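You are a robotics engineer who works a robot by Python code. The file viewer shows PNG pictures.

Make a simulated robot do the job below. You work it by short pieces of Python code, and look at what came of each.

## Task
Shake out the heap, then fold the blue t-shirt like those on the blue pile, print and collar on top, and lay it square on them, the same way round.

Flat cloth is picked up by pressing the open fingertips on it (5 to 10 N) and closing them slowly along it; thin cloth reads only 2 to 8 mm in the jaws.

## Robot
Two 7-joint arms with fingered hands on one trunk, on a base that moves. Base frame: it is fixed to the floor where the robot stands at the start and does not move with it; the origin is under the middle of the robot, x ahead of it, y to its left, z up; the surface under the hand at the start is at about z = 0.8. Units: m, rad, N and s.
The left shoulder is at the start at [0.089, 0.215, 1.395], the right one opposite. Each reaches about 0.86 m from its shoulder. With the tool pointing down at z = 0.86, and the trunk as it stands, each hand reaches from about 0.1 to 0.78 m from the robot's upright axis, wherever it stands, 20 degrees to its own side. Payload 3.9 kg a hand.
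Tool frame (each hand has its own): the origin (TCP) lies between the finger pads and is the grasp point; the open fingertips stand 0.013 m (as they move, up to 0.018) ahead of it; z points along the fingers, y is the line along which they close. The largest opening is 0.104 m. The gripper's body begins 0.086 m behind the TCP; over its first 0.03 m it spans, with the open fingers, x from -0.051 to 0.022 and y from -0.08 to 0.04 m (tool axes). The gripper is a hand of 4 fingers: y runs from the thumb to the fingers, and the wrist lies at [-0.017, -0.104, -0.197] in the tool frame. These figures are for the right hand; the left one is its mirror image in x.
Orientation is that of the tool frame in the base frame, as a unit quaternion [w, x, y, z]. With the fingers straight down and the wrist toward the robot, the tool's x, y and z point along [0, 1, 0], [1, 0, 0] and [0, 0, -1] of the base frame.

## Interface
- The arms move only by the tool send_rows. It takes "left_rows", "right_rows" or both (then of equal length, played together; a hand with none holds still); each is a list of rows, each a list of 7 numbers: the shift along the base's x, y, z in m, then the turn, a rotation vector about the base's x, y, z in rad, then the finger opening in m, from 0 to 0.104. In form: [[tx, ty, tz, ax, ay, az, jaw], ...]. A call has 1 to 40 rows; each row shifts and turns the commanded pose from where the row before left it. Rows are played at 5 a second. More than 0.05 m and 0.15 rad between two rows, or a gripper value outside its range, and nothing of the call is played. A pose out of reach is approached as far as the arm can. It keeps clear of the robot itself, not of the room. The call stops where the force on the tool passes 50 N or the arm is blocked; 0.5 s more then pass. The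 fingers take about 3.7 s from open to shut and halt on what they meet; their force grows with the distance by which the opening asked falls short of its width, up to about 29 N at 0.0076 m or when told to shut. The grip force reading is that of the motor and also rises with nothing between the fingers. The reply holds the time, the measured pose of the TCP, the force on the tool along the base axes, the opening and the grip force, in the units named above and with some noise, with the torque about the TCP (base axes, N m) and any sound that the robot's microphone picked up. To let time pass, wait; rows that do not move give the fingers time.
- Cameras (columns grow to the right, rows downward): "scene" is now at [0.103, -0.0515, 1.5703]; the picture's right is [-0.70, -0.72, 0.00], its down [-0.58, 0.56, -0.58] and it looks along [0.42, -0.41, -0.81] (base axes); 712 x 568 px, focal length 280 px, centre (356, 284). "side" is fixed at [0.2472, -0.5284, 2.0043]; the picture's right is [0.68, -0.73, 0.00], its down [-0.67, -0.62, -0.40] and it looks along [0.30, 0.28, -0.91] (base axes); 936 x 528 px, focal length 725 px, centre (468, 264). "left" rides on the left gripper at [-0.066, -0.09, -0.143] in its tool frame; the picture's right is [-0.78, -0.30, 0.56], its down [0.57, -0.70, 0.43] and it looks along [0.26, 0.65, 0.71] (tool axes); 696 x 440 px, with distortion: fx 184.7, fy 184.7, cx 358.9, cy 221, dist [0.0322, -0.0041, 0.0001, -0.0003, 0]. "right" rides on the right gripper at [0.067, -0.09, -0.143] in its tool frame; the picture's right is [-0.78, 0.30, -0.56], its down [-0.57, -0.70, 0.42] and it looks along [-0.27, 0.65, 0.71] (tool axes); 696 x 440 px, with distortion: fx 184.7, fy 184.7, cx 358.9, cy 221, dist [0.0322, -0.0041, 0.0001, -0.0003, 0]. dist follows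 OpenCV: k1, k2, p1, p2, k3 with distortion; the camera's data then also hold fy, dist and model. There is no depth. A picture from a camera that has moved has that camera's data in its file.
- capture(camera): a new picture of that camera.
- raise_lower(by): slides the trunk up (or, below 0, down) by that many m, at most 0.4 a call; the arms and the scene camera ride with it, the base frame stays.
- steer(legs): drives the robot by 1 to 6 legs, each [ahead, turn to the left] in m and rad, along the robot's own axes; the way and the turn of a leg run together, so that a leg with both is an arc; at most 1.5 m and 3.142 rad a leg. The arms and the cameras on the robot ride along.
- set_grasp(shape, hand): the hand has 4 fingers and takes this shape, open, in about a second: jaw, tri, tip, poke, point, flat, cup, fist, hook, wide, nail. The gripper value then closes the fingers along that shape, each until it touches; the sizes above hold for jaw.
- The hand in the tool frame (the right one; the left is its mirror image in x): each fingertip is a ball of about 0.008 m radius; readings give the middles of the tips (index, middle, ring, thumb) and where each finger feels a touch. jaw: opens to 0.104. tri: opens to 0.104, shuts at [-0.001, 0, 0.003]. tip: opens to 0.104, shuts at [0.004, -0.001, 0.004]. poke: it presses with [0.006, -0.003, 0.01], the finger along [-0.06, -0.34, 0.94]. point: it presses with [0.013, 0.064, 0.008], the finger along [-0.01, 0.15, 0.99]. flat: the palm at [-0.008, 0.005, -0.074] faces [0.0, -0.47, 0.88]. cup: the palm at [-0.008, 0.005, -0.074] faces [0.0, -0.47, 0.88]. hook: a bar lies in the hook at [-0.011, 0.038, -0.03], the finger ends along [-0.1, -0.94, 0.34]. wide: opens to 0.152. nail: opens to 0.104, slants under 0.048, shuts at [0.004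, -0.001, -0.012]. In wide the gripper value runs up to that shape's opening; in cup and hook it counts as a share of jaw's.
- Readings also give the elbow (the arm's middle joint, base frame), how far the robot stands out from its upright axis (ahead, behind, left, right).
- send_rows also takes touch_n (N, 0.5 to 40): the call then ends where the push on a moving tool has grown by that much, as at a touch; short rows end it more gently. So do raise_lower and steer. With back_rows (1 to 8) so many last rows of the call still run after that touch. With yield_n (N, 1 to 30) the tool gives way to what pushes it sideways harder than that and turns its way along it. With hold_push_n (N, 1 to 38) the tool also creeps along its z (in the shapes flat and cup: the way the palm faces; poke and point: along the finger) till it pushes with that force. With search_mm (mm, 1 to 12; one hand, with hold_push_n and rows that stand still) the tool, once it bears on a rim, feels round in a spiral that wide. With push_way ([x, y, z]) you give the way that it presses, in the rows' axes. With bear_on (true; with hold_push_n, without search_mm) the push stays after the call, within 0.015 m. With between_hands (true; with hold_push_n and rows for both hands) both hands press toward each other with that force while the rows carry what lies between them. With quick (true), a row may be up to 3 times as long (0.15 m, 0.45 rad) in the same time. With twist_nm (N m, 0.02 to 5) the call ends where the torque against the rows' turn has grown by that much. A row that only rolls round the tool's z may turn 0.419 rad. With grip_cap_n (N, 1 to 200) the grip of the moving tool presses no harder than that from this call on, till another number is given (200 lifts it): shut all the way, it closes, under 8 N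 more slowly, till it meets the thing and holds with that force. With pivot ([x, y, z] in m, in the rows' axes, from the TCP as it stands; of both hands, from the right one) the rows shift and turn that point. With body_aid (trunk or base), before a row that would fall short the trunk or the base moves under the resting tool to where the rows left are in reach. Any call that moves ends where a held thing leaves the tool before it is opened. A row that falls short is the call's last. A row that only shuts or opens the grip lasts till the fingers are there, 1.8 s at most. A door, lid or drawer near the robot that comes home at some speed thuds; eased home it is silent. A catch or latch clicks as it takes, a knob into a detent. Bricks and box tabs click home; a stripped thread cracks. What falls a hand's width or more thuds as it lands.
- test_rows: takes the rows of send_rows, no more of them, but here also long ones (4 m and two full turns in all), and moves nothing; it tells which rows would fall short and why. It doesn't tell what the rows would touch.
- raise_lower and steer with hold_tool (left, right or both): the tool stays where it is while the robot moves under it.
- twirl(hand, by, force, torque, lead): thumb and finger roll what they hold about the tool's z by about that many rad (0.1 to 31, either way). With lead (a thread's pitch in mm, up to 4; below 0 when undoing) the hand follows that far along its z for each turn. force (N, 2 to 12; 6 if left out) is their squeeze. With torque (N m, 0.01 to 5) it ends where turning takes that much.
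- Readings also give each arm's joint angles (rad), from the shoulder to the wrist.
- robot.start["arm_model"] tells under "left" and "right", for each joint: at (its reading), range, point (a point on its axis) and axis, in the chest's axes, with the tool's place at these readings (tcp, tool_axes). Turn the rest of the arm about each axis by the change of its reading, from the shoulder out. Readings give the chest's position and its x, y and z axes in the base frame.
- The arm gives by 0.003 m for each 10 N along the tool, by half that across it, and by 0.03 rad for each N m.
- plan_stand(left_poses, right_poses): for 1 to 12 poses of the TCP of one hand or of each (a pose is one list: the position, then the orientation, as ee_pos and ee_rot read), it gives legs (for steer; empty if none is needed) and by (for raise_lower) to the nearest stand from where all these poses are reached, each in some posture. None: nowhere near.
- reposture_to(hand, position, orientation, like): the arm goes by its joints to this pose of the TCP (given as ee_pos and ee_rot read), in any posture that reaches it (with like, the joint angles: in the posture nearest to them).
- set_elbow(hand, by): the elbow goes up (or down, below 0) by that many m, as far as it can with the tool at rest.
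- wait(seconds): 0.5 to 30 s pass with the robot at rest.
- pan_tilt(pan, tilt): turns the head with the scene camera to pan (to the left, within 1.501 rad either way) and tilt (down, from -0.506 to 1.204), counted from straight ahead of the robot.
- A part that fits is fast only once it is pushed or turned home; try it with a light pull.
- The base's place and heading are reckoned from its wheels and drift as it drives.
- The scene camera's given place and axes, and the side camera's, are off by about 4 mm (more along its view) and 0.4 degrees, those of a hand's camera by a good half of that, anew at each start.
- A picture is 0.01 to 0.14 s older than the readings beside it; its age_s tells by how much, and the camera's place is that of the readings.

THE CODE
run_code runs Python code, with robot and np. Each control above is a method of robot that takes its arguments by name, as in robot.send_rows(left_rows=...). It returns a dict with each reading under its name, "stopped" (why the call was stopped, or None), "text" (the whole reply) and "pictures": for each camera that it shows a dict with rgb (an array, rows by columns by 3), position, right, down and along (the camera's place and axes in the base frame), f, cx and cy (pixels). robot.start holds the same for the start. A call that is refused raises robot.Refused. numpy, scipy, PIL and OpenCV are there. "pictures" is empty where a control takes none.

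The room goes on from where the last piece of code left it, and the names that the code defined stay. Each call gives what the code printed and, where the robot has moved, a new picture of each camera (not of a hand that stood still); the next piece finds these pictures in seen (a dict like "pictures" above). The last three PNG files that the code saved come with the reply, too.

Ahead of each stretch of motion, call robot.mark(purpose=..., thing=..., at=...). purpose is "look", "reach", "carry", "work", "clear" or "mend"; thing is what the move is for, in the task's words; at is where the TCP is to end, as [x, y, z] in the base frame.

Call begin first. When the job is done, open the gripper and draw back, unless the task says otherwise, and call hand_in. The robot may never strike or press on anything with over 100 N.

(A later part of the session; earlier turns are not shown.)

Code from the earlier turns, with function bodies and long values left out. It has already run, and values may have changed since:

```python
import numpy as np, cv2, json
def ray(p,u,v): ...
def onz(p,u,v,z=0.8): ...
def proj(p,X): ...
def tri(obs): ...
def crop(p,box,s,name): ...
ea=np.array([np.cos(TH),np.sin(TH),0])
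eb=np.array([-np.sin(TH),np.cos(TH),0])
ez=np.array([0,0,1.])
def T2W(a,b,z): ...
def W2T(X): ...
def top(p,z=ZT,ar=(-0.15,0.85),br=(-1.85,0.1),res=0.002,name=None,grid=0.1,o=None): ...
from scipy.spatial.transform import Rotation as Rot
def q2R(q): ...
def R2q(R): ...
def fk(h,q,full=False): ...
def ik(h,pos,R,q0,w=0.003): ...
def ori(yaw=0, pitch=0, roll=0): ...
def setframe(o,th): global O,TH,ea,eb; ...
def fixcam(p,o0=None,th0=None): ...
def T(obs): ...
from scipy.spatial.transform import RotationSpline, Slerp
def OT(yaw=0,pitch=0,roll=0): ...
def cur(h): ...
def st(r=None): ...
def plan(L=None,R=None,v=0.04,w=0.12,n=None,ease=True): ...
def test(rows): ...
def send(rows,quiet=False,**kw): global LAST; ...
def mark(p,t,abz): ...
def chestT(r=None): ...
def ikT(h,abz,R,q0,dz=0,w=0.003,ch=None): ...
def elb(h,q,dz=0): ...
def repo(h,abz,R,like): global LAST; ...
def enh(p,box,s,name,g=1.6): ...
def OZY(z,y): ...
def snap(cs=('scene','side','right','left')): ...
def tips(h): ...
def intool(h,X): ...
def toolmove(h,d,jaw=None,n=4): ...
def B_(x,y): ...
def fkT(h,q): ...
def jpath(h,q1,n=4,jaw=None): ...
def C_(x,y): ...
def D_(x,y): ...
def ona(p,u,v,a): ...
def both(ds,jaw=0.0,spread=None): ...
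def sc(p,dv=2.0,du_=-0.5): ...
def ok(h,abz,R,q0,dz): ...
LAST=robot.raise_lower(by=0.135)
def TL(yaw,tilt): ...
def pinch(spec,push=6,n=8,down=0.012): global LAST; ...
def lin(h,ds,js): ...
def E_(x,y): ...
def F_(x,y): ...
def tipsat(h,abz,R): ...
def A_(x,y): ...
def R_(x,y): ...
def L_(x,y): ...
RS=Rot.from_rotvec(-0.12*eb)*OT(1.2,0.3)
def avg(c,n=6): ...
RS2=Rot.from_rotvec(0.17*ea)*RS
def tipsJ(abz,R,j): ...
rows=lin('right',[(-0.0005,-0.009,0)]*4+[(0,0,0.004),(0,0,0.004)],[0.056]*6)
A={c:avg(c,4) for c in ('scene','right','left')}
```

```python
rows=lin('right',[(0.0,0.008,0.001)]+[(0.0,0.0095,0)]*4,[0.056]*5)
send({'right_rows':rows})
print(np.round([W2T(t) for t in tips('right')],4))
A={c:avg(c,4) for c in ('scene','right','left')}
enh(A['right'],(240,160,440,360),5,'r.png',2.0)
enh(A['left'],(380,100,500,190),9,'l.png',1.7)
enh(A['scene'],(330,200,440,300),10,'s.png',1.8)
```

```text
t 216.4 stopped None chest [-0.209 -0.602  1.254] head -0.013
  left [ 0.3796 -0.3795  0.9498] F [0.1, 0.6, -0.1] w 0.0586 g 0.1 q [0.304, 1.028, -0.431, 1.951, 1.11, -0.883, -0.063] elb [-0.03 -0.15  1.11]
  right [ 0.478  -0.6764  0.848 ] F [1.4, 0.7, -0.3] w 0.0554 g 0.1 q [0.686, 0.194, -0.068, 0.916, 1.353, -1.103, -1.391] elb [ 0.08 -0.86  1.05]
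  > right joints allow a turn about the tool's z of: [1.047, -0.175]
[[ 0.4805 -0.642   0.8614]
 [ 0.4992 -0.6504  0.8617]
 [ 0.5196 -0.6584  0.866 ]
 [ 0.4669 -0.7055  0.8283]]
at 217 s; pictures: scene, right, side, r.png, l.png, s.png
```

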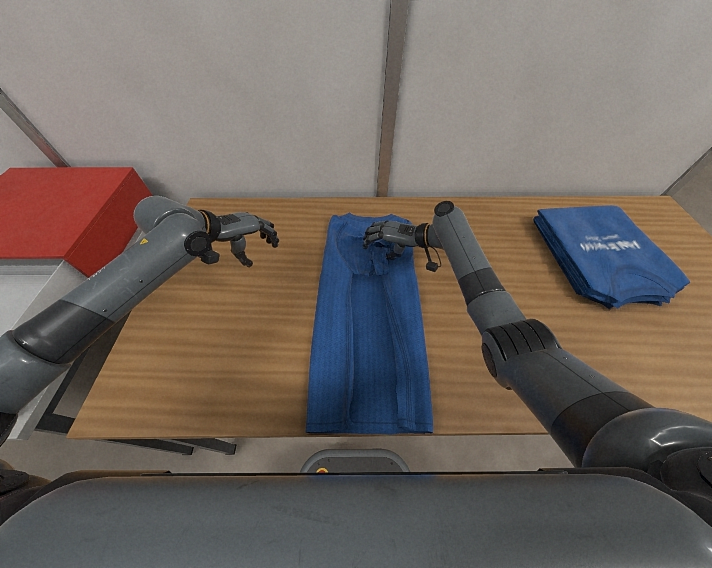

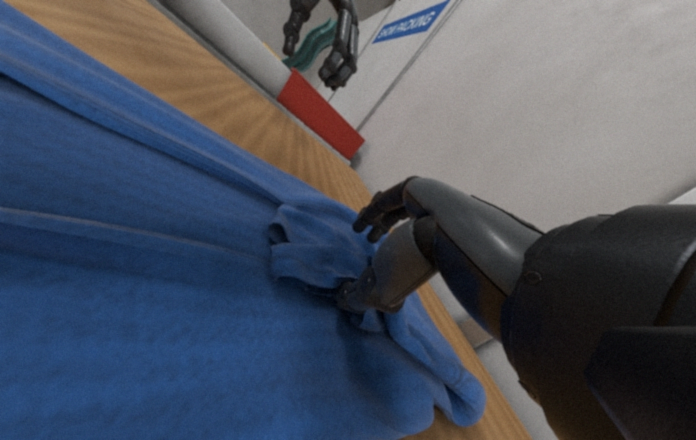

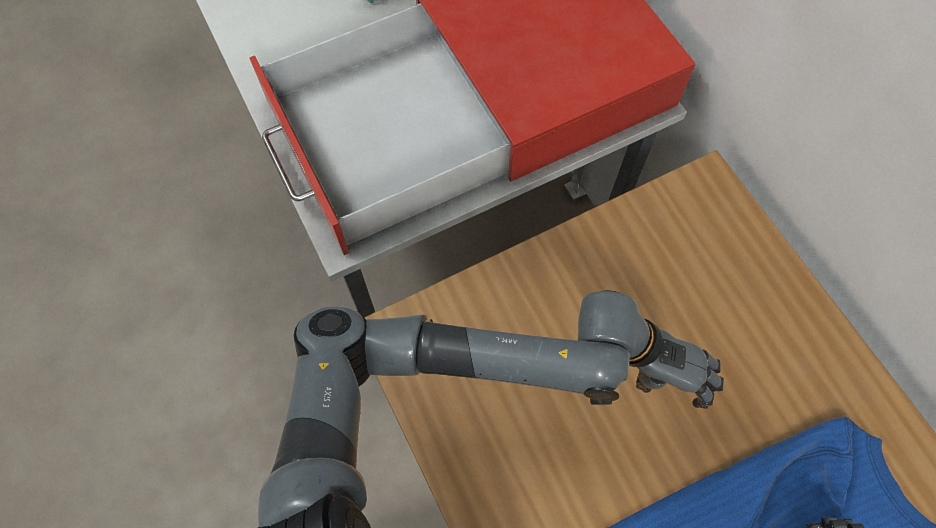

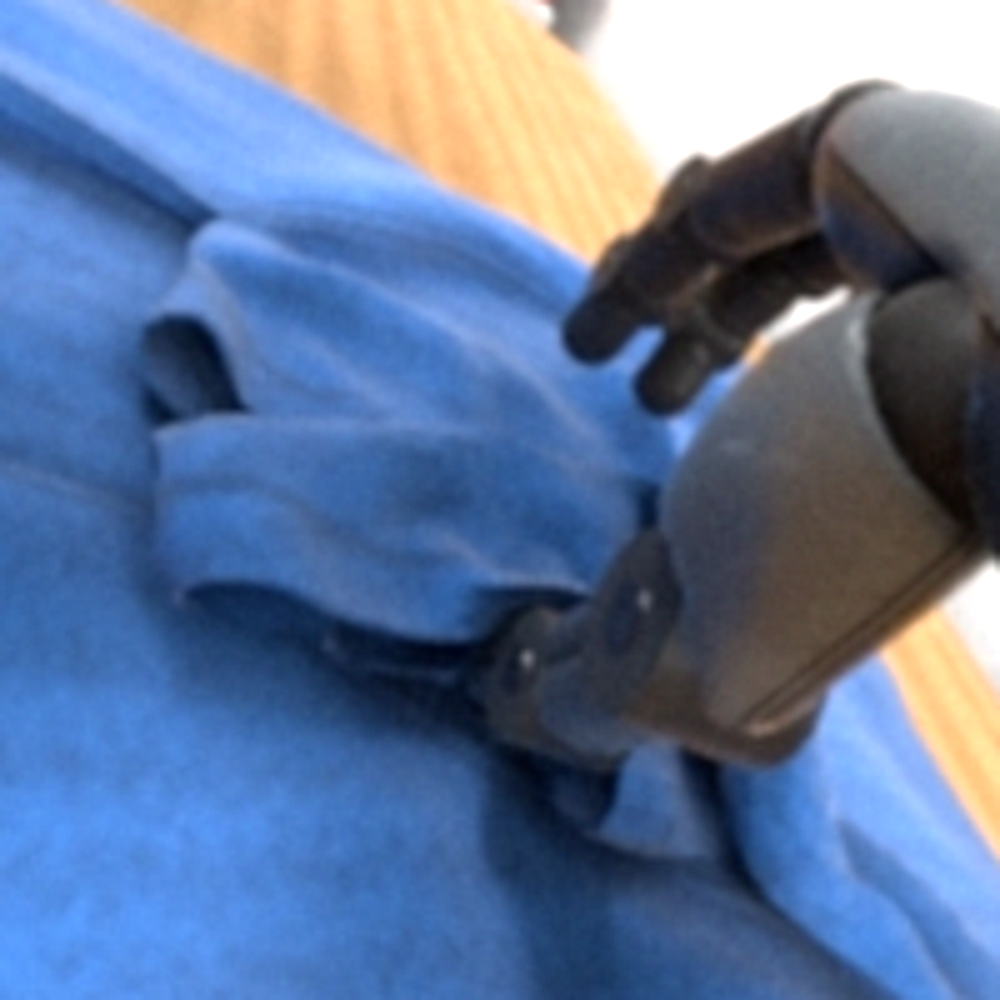

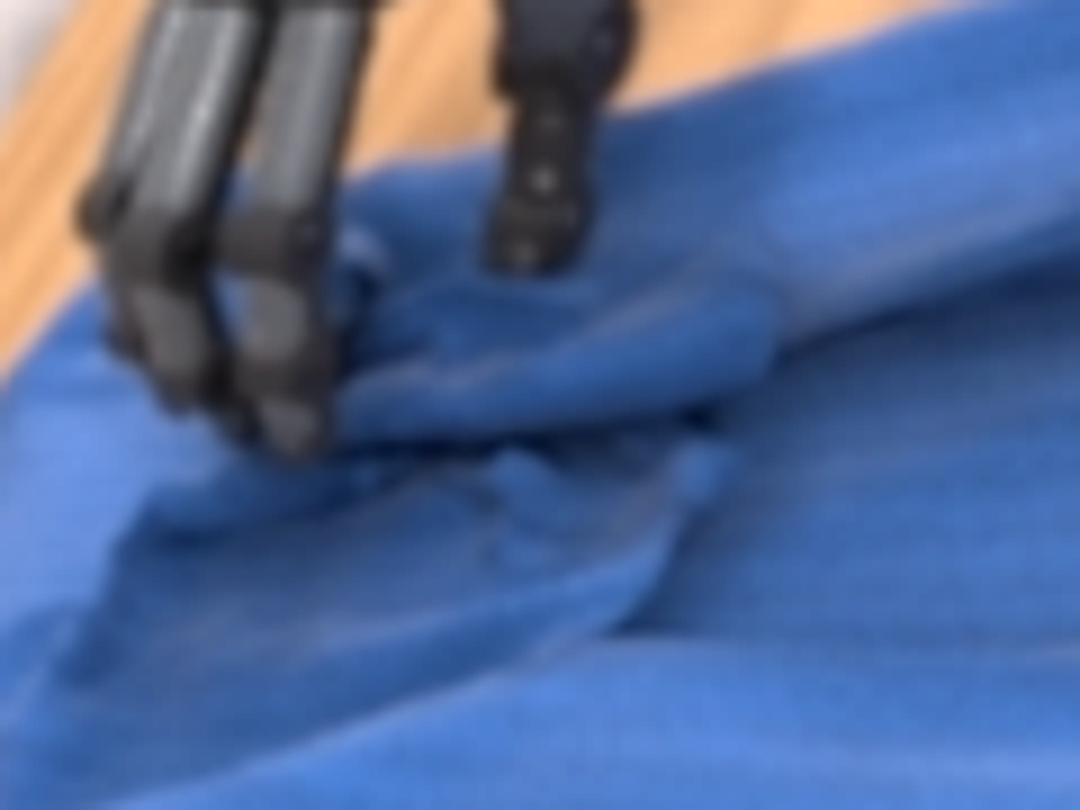

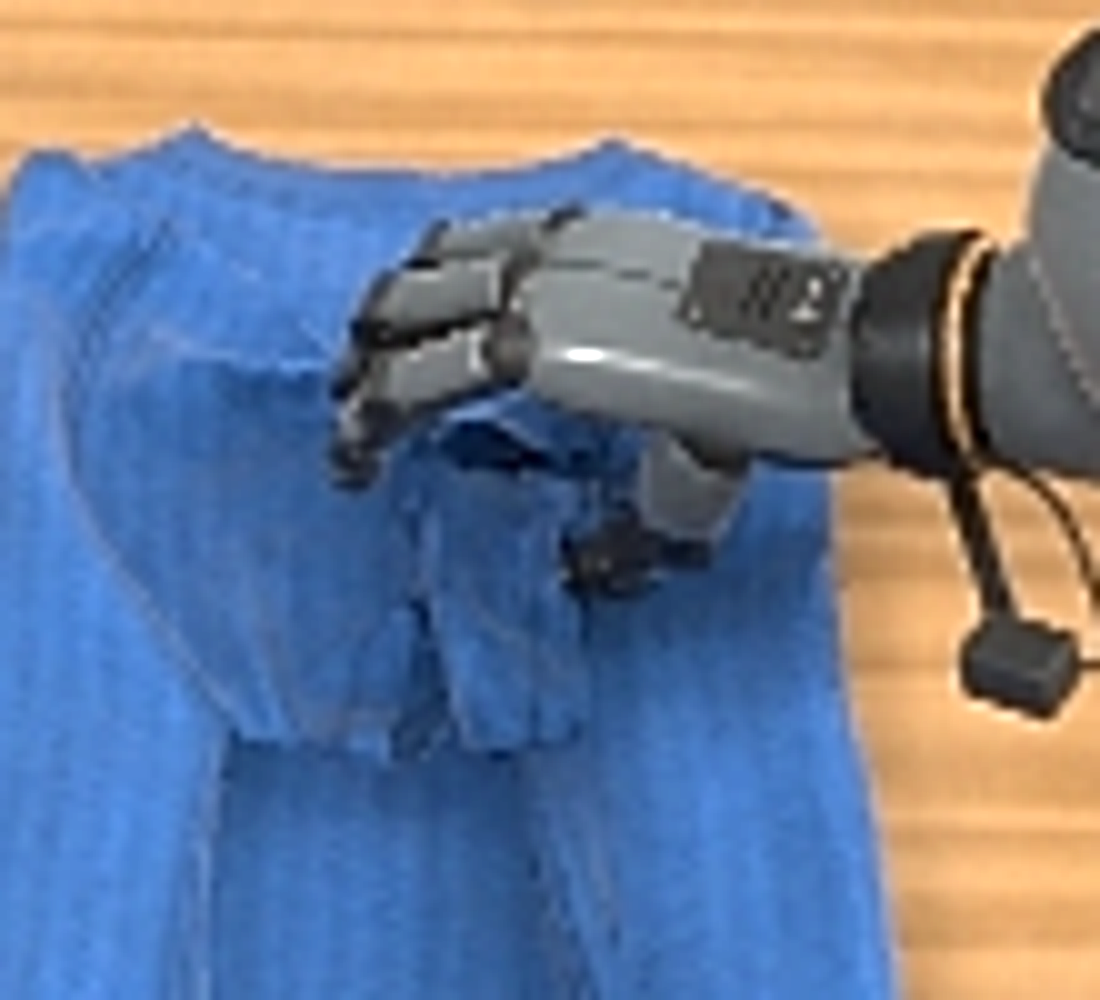

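```python
th0=np.array([0.467,-0.7045,0.827]);th1=np.array([0.467,-0.697,0.827])
sl=Slerp([0,1],Rot.concatenate([RS2,RS]))
wp=[]
for k,(j,f) in enumerate(zip([0.048,0.04,0.032,0.024,0.016,0.008,0.0],[.3,.6,.85,1,1,1,1])):
    Rk=sl(f);t=th0+(th1-th0)*min(1,(k+1)/4)
    X=T2W(*t)-Rk.apply([0,-(j/2+0.008),0.003]);wp.append((W2T(X),Rk,j))
rows=[];p,r=cur('right')
for a,Rk,j in wp:
    X=T2W(*a);rows.append([*(X-p),*(Rk*r.inv()).as_rotvec(),j]);p,r=X,Rk
rows+=[[0,0,0,0,0,0,0.0]]*3
print(np.round([w[0] for w in wp],4))
send({'right_rows':rows})
print(LAST['right_fingertips'])
A={c:avg(c,4) for c in ('scene','right','left')}
enh(A['right'],(240,160,440,360),5,'r.png',2.0)
enh(A['left'],(380,100,500,190),9,'l.png',1.7)
enh(A['scene'],(330,200,440,300),10,'s.png',1.8)
```

```text
[[ 0.4762 -0.6768  0.8437]
 [ 0.475  -0.6775  0.8408]
 [ 0.4737 -0.6786  0.8384]
 [ 0.4725 -0.68    0.8365]
 [ 0.4713 -0.6836  0.8352]
 [ 0.47   -0.6871  0.8338]
 [ 0.4688 -0.6907  0.8325]]
t 219.0 stopped None chest [-0.209 -0.602  1.254] head -0.013
  left [ 0.3796 -0.3794  0.9497] F [0.2, 0.8, -0.2] w 0.0586 g 0.1 q [0.304, 1.028, -0.431, 1.951, 1.11, -0.883, -0.063] elb [-0.03 -0.15  1.11]
  right [ 0.4683 -0.6906  0.833 ] F [1.7, 0.7, 0.5] w 0.0 g 28.9 q [0.62, 0.216, -0.164, 1.056, 1.192, -1.077, -1.272] elb [ 0.06 -0.86  1.04]
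  > left_mean force: [0.18, 0.74, -0.05]
  > right_mean force: [1.73, 0.74, 0.33]
  > right joints allow a turn about the tool's z of: [1.047, -0.524]
[[0.0073, 0.0051, 0.0043], [-0.0113, 0.0039, 0.0045], [-0.0296, -0.0001, 0.0005], [0.0004, -0.0111, 0.0035]]
at 219 s; pictures: scene, right, side, r.png, l.png, s.png
```

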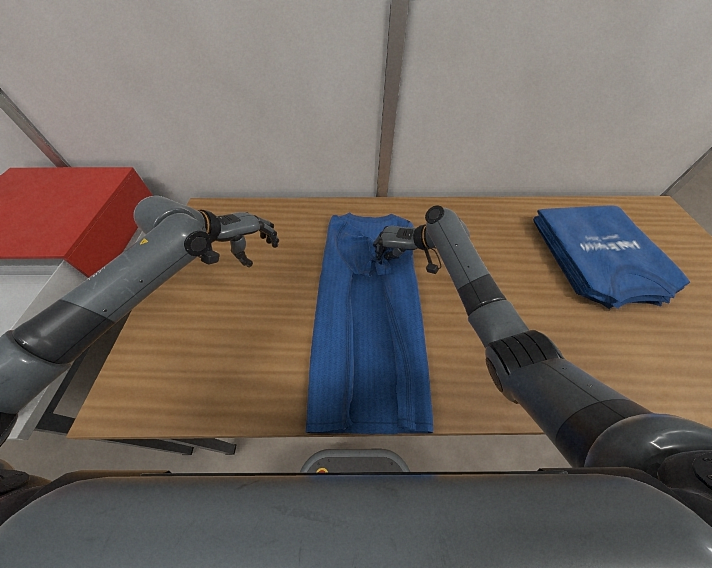

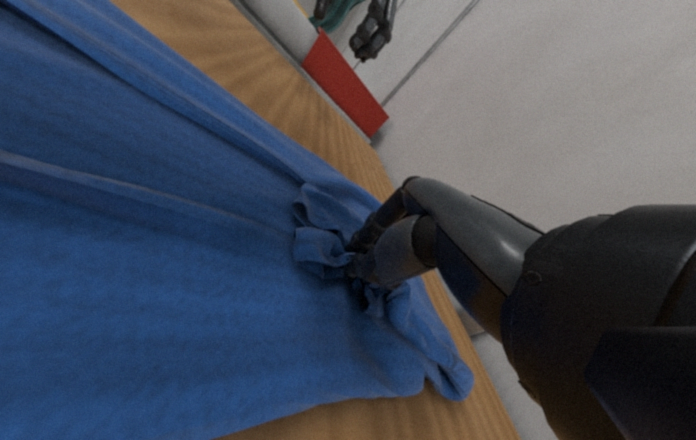

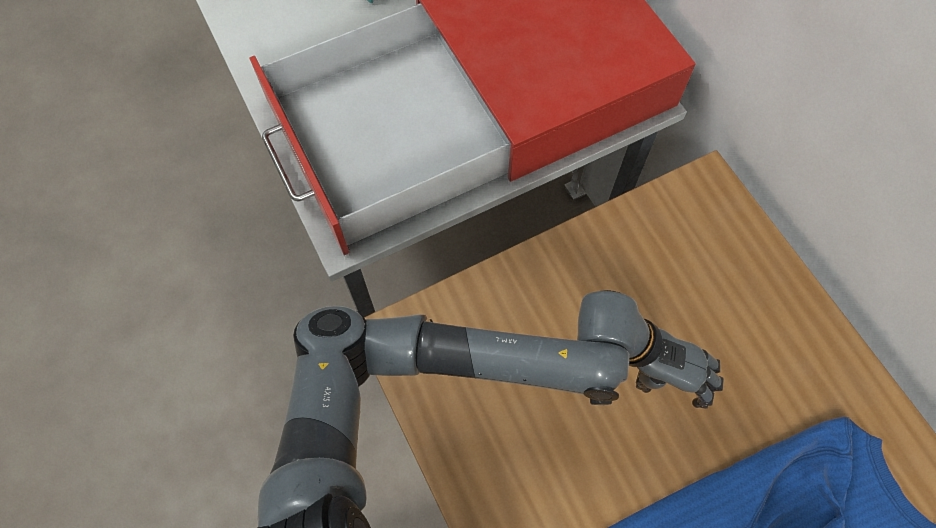

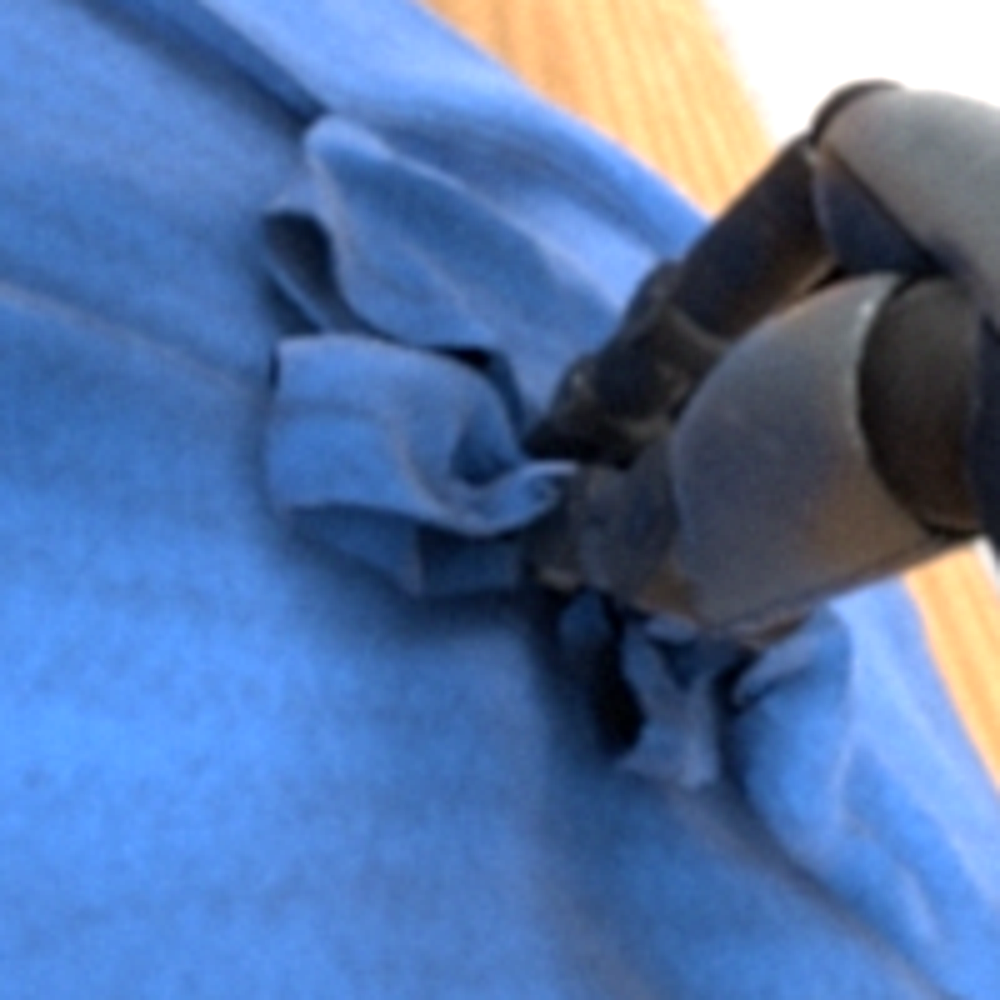

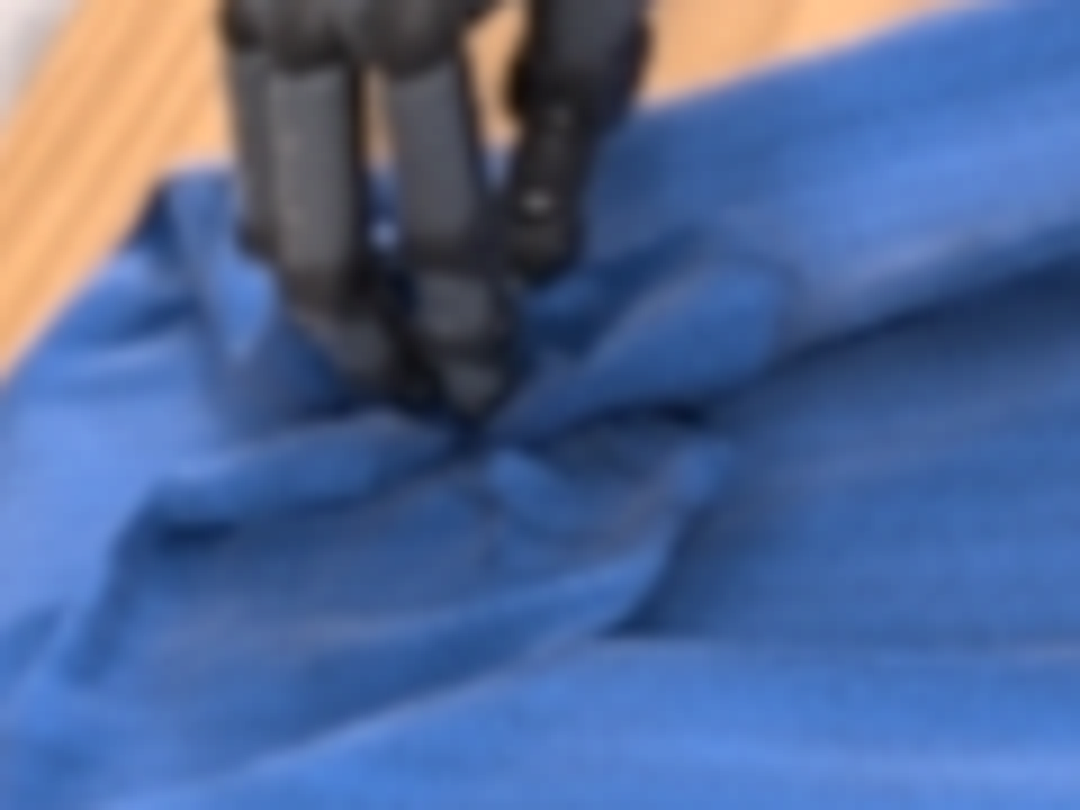

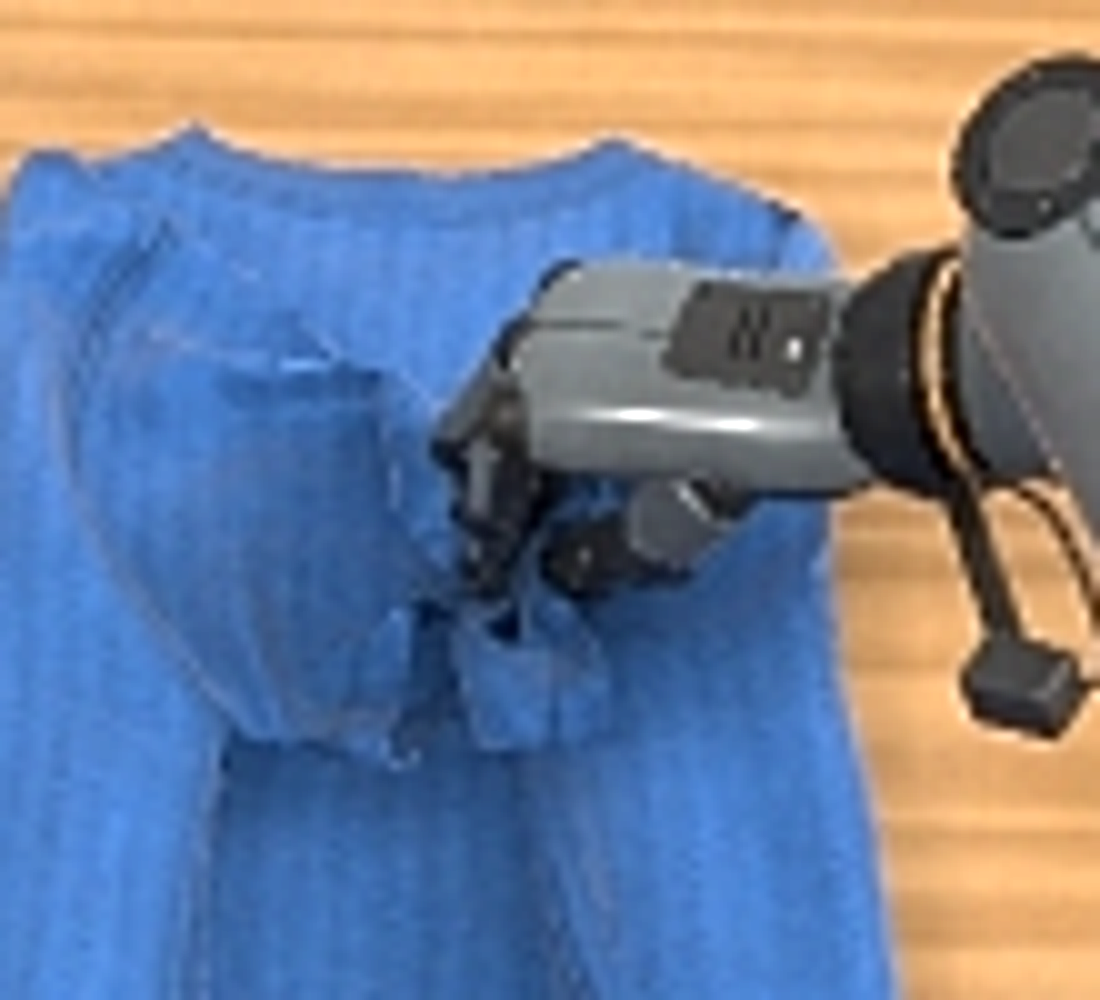

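```python
mark('mend','blue t-shirt right sleeve',(0.475,-0.625,0.872))
rows=plan(R=[((0.470,-0.678,0.862),RS,0.0),((0.474,-0.645,0.876),RS,0.0)],v=0.015)
test(rows);send(rows)
A={c:avg(c,4) for c in ('scene','right','left')}
enh(A['right'],(200,160,480,440),3.6,'r.png',1.8)
enh(A['left'],(360,80,520,200),7,'l.png',1.7)
enh(A['scene'],(310,190,450,320),8,'s.png',1.8)
```

```text
test 7 every row is in reach
right fingertips at the last pose, as now bent (base frame): [[0.665, -0.838, 0.872], [0.678, -0.85, 0.874], [0.688, -0.865, 0.879], [0.662, -0.854, 0.869]]
t 221.1 stopped None chest [-0.209 -0.602  1.254] head -0.013
  left [ 0.3798 -0.3796  0.9499] F [0.0, 0.9, 0.0] w 0.0586 g 0.0 q [0.304, 1.028, -0.431, 1.951, 1.11, -0.881, -0.065] elb [-0.03 -0.15  1.11]
  right [ 0.4739 -0.6447  0.8762] F [1.3, 0.4, -0.5] w 0.0 g 28.8 q [0.654, 0.236, -0.297, 1.166, 1.173, -1.03, -1.073] elb [ 0.07 -0.86  1.05]
  > right joints allow a turn about the tool's z of: [1.047, -0.698]
at 221 s; pictures: scene, right, side, r.png, l.png, s.png
```

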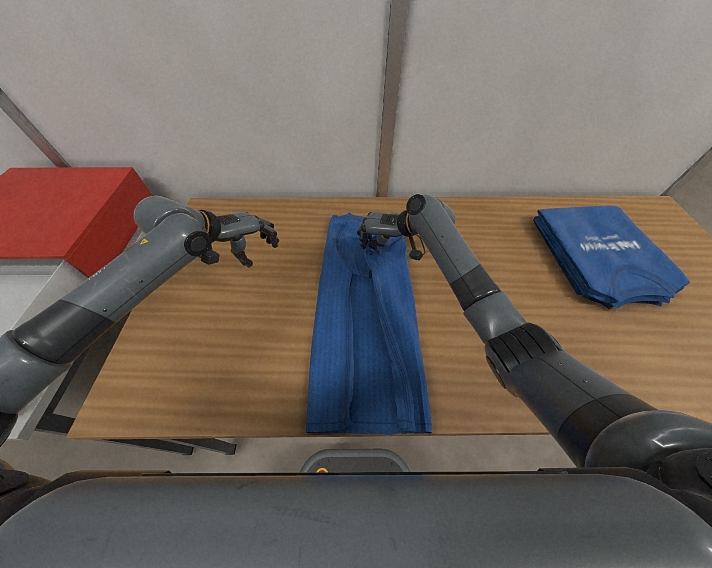

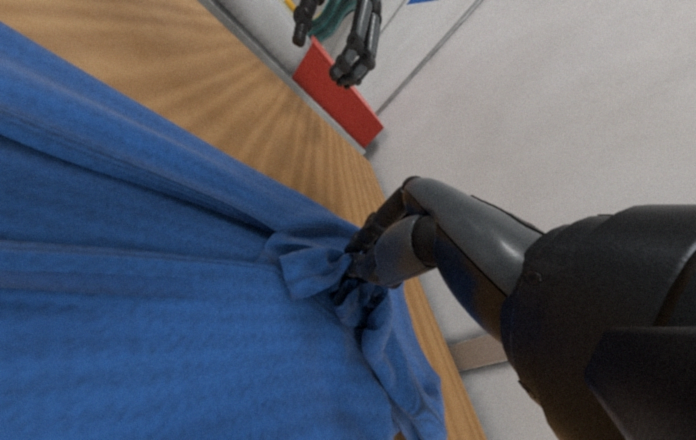

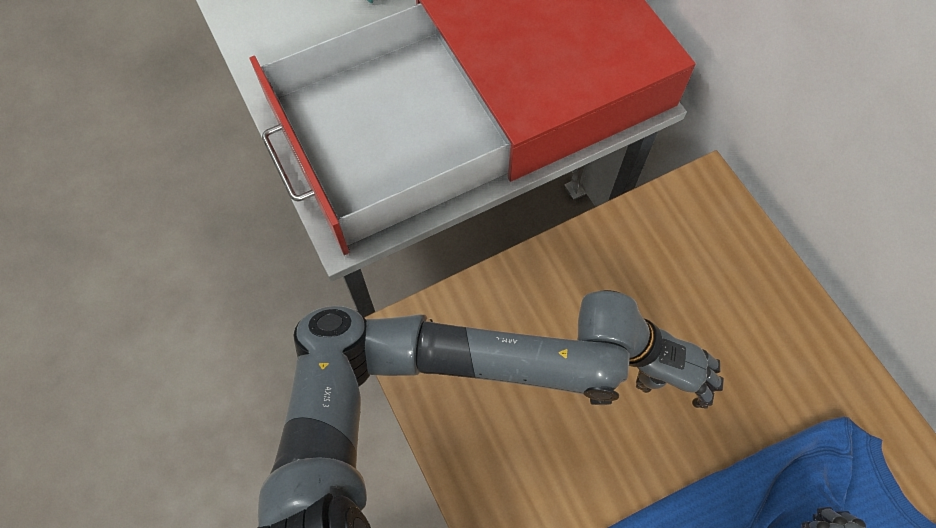

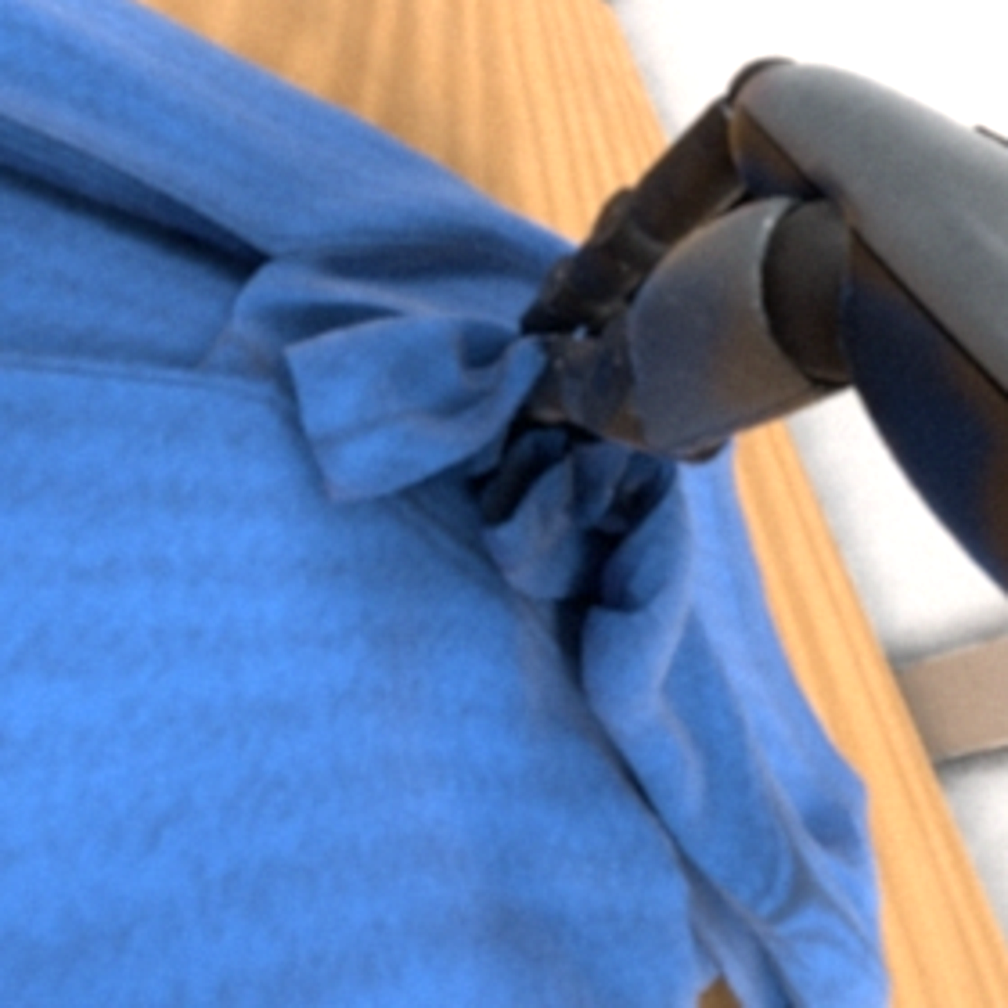

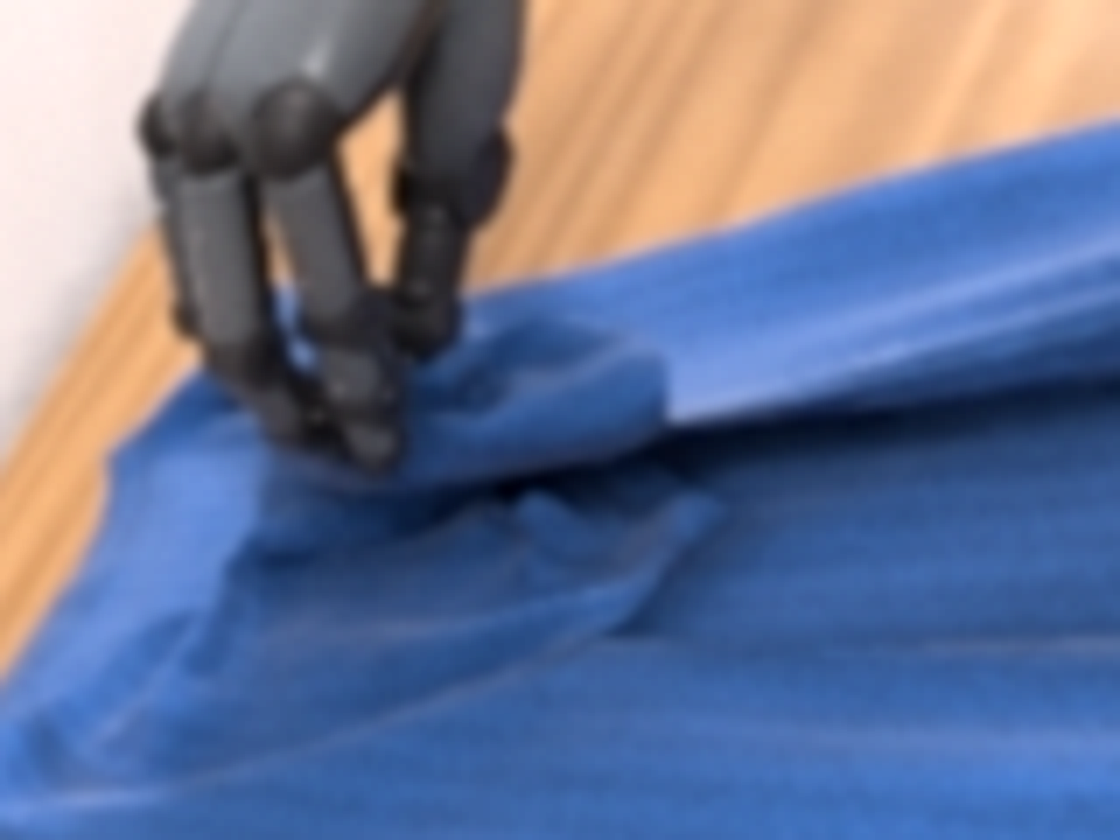

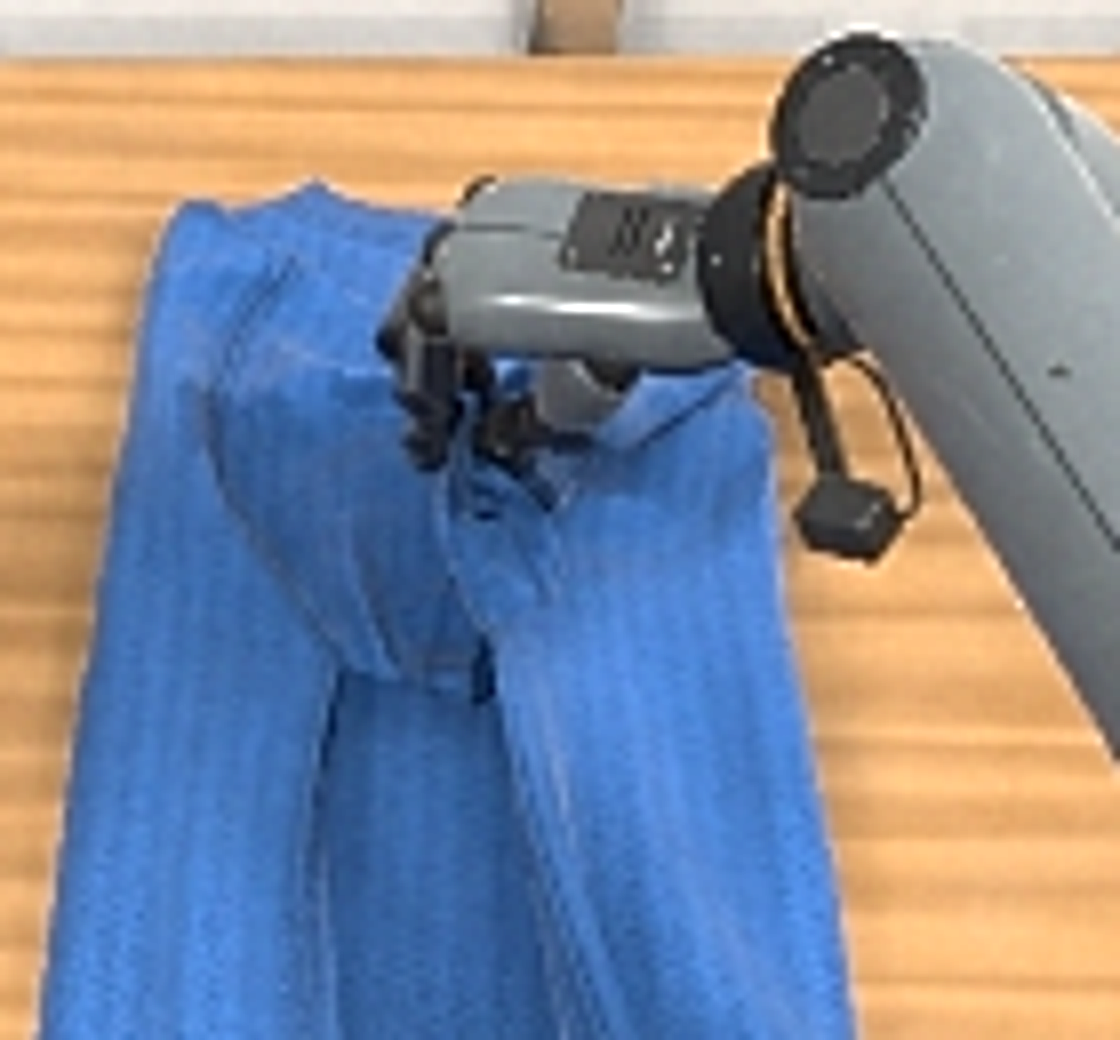

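```python
top(sc(A['scene']),z=0.812,ar=(-0.05,0.75),br=(-0.95,-0.35),res=0.0008,name='t.png',grid=0.05)
enh(A['right'],(0,100,520,440),2.1,'r.png',1.7)
enh(A['left'],(300,40,696,300),2.8,'l.png',1.6)
```

```text
at 221 s; pictures: t.png, r.png, l.png
```

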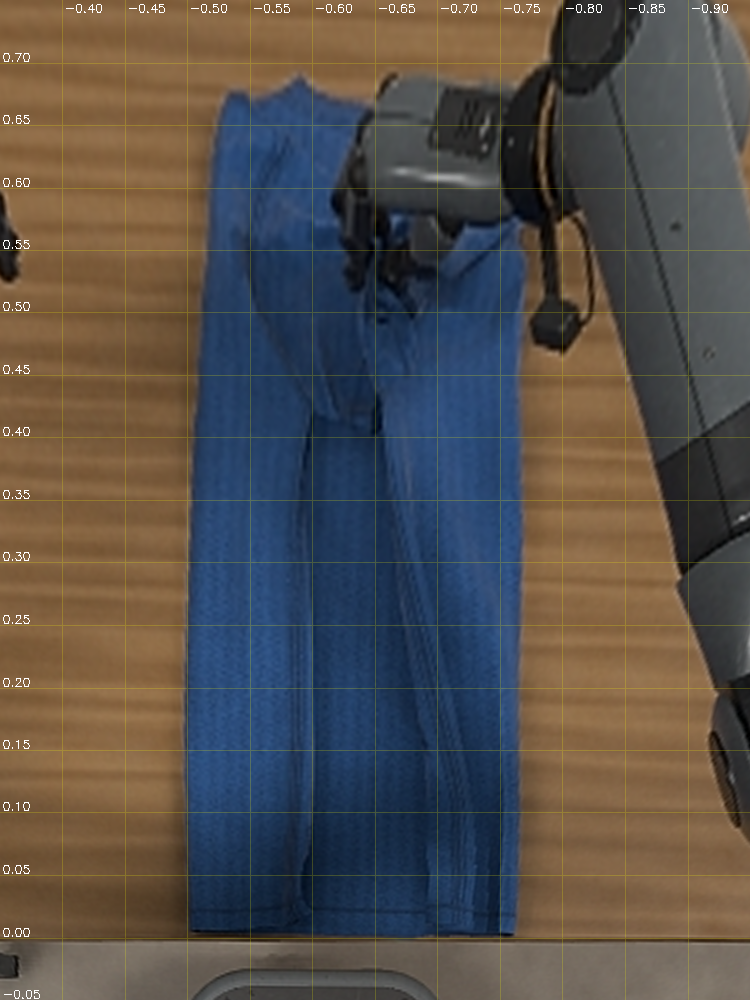

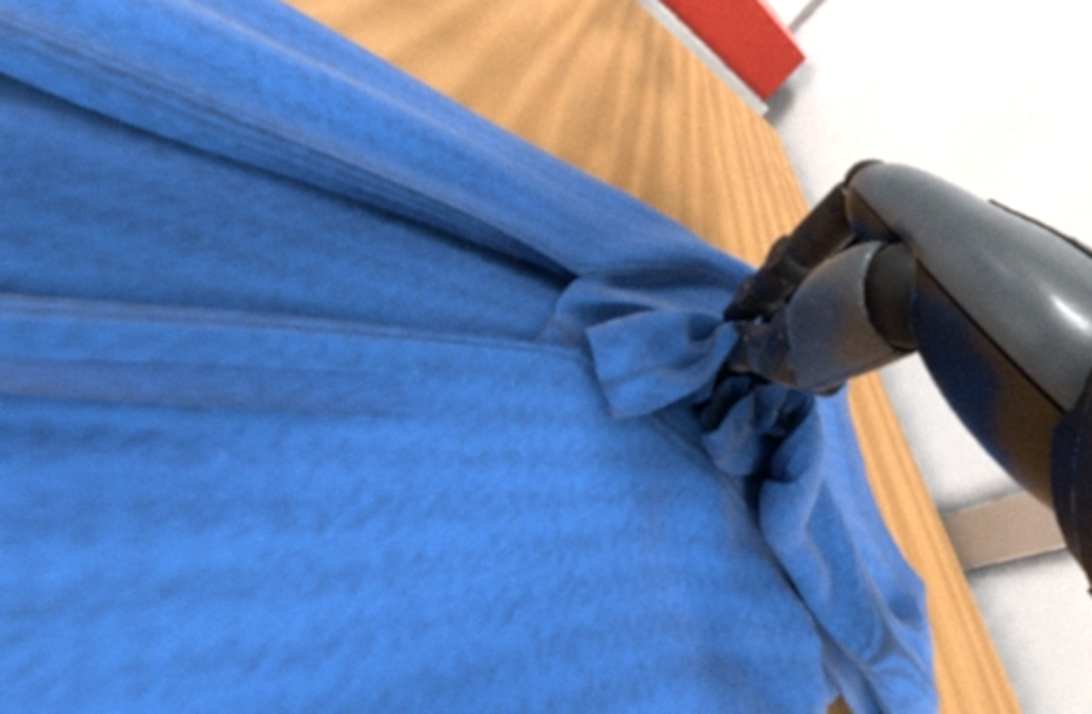

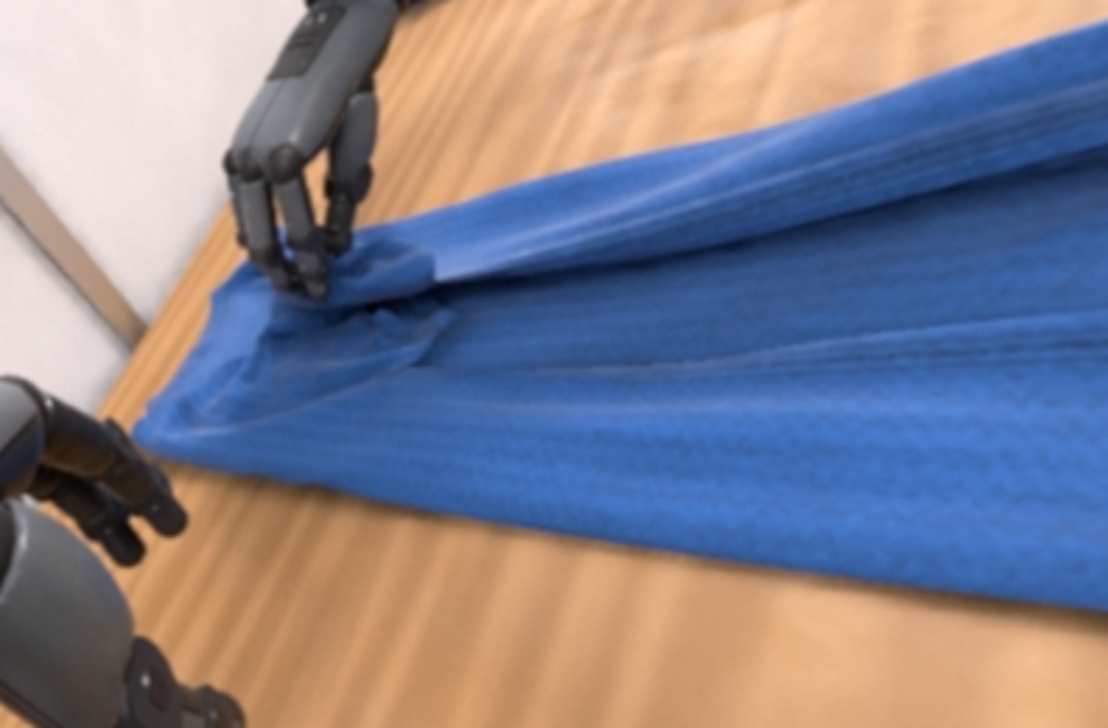

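```python
mark('mend','blue t-shirt right sleeve',(0.466,-0.695,0.836))
rows=plan(R=[((0.470,-0.680,0.858),RS,0.0),((0.466,-0.695,0.836),RS,0.0)],v=0.018)
send(rows)
A={c:avg(c,4) for c in ('scene','right','left')}
top(sc(A['scene']),z=0.812,ar=(-0.05,0.75),br=(-0.95,-0.35),res=0.0008,name='t.png',grid=0.05)
enh(A['right'],(240,160,480,400),4.2,'r.png',1.9)
enh(A['left'],(360,80,520,200),7,'l.png',1.7)
```

```text
t 223.1 stopped None chest [-0.209 -0.602  1.254] head -0.013
  left [ 0.3796 -0.3793  0.9497] F [0.1, 0.9, -0.1] w 0.0586 g 0.0 q [0.304, 1.028, -0.431, 1.951, 1.11, -0.881, -0.065] elb [-0.03 -0.15  1.11]
  right [ 0.4663 -0.695   0.8357] F [1.8, 1.1, 0.4] w 0.0 g 28.7 q [0.613, 0.279, -0.243, 1.087, 1.269, -1.042, -1.244] elb [ 0.06 -0.88  1.04]
  > right joints allow a turn about the tool's z of: [1.047, -0.524]
at 223 s; pictures: scene, right, side, t.png, r.png, l.png
```

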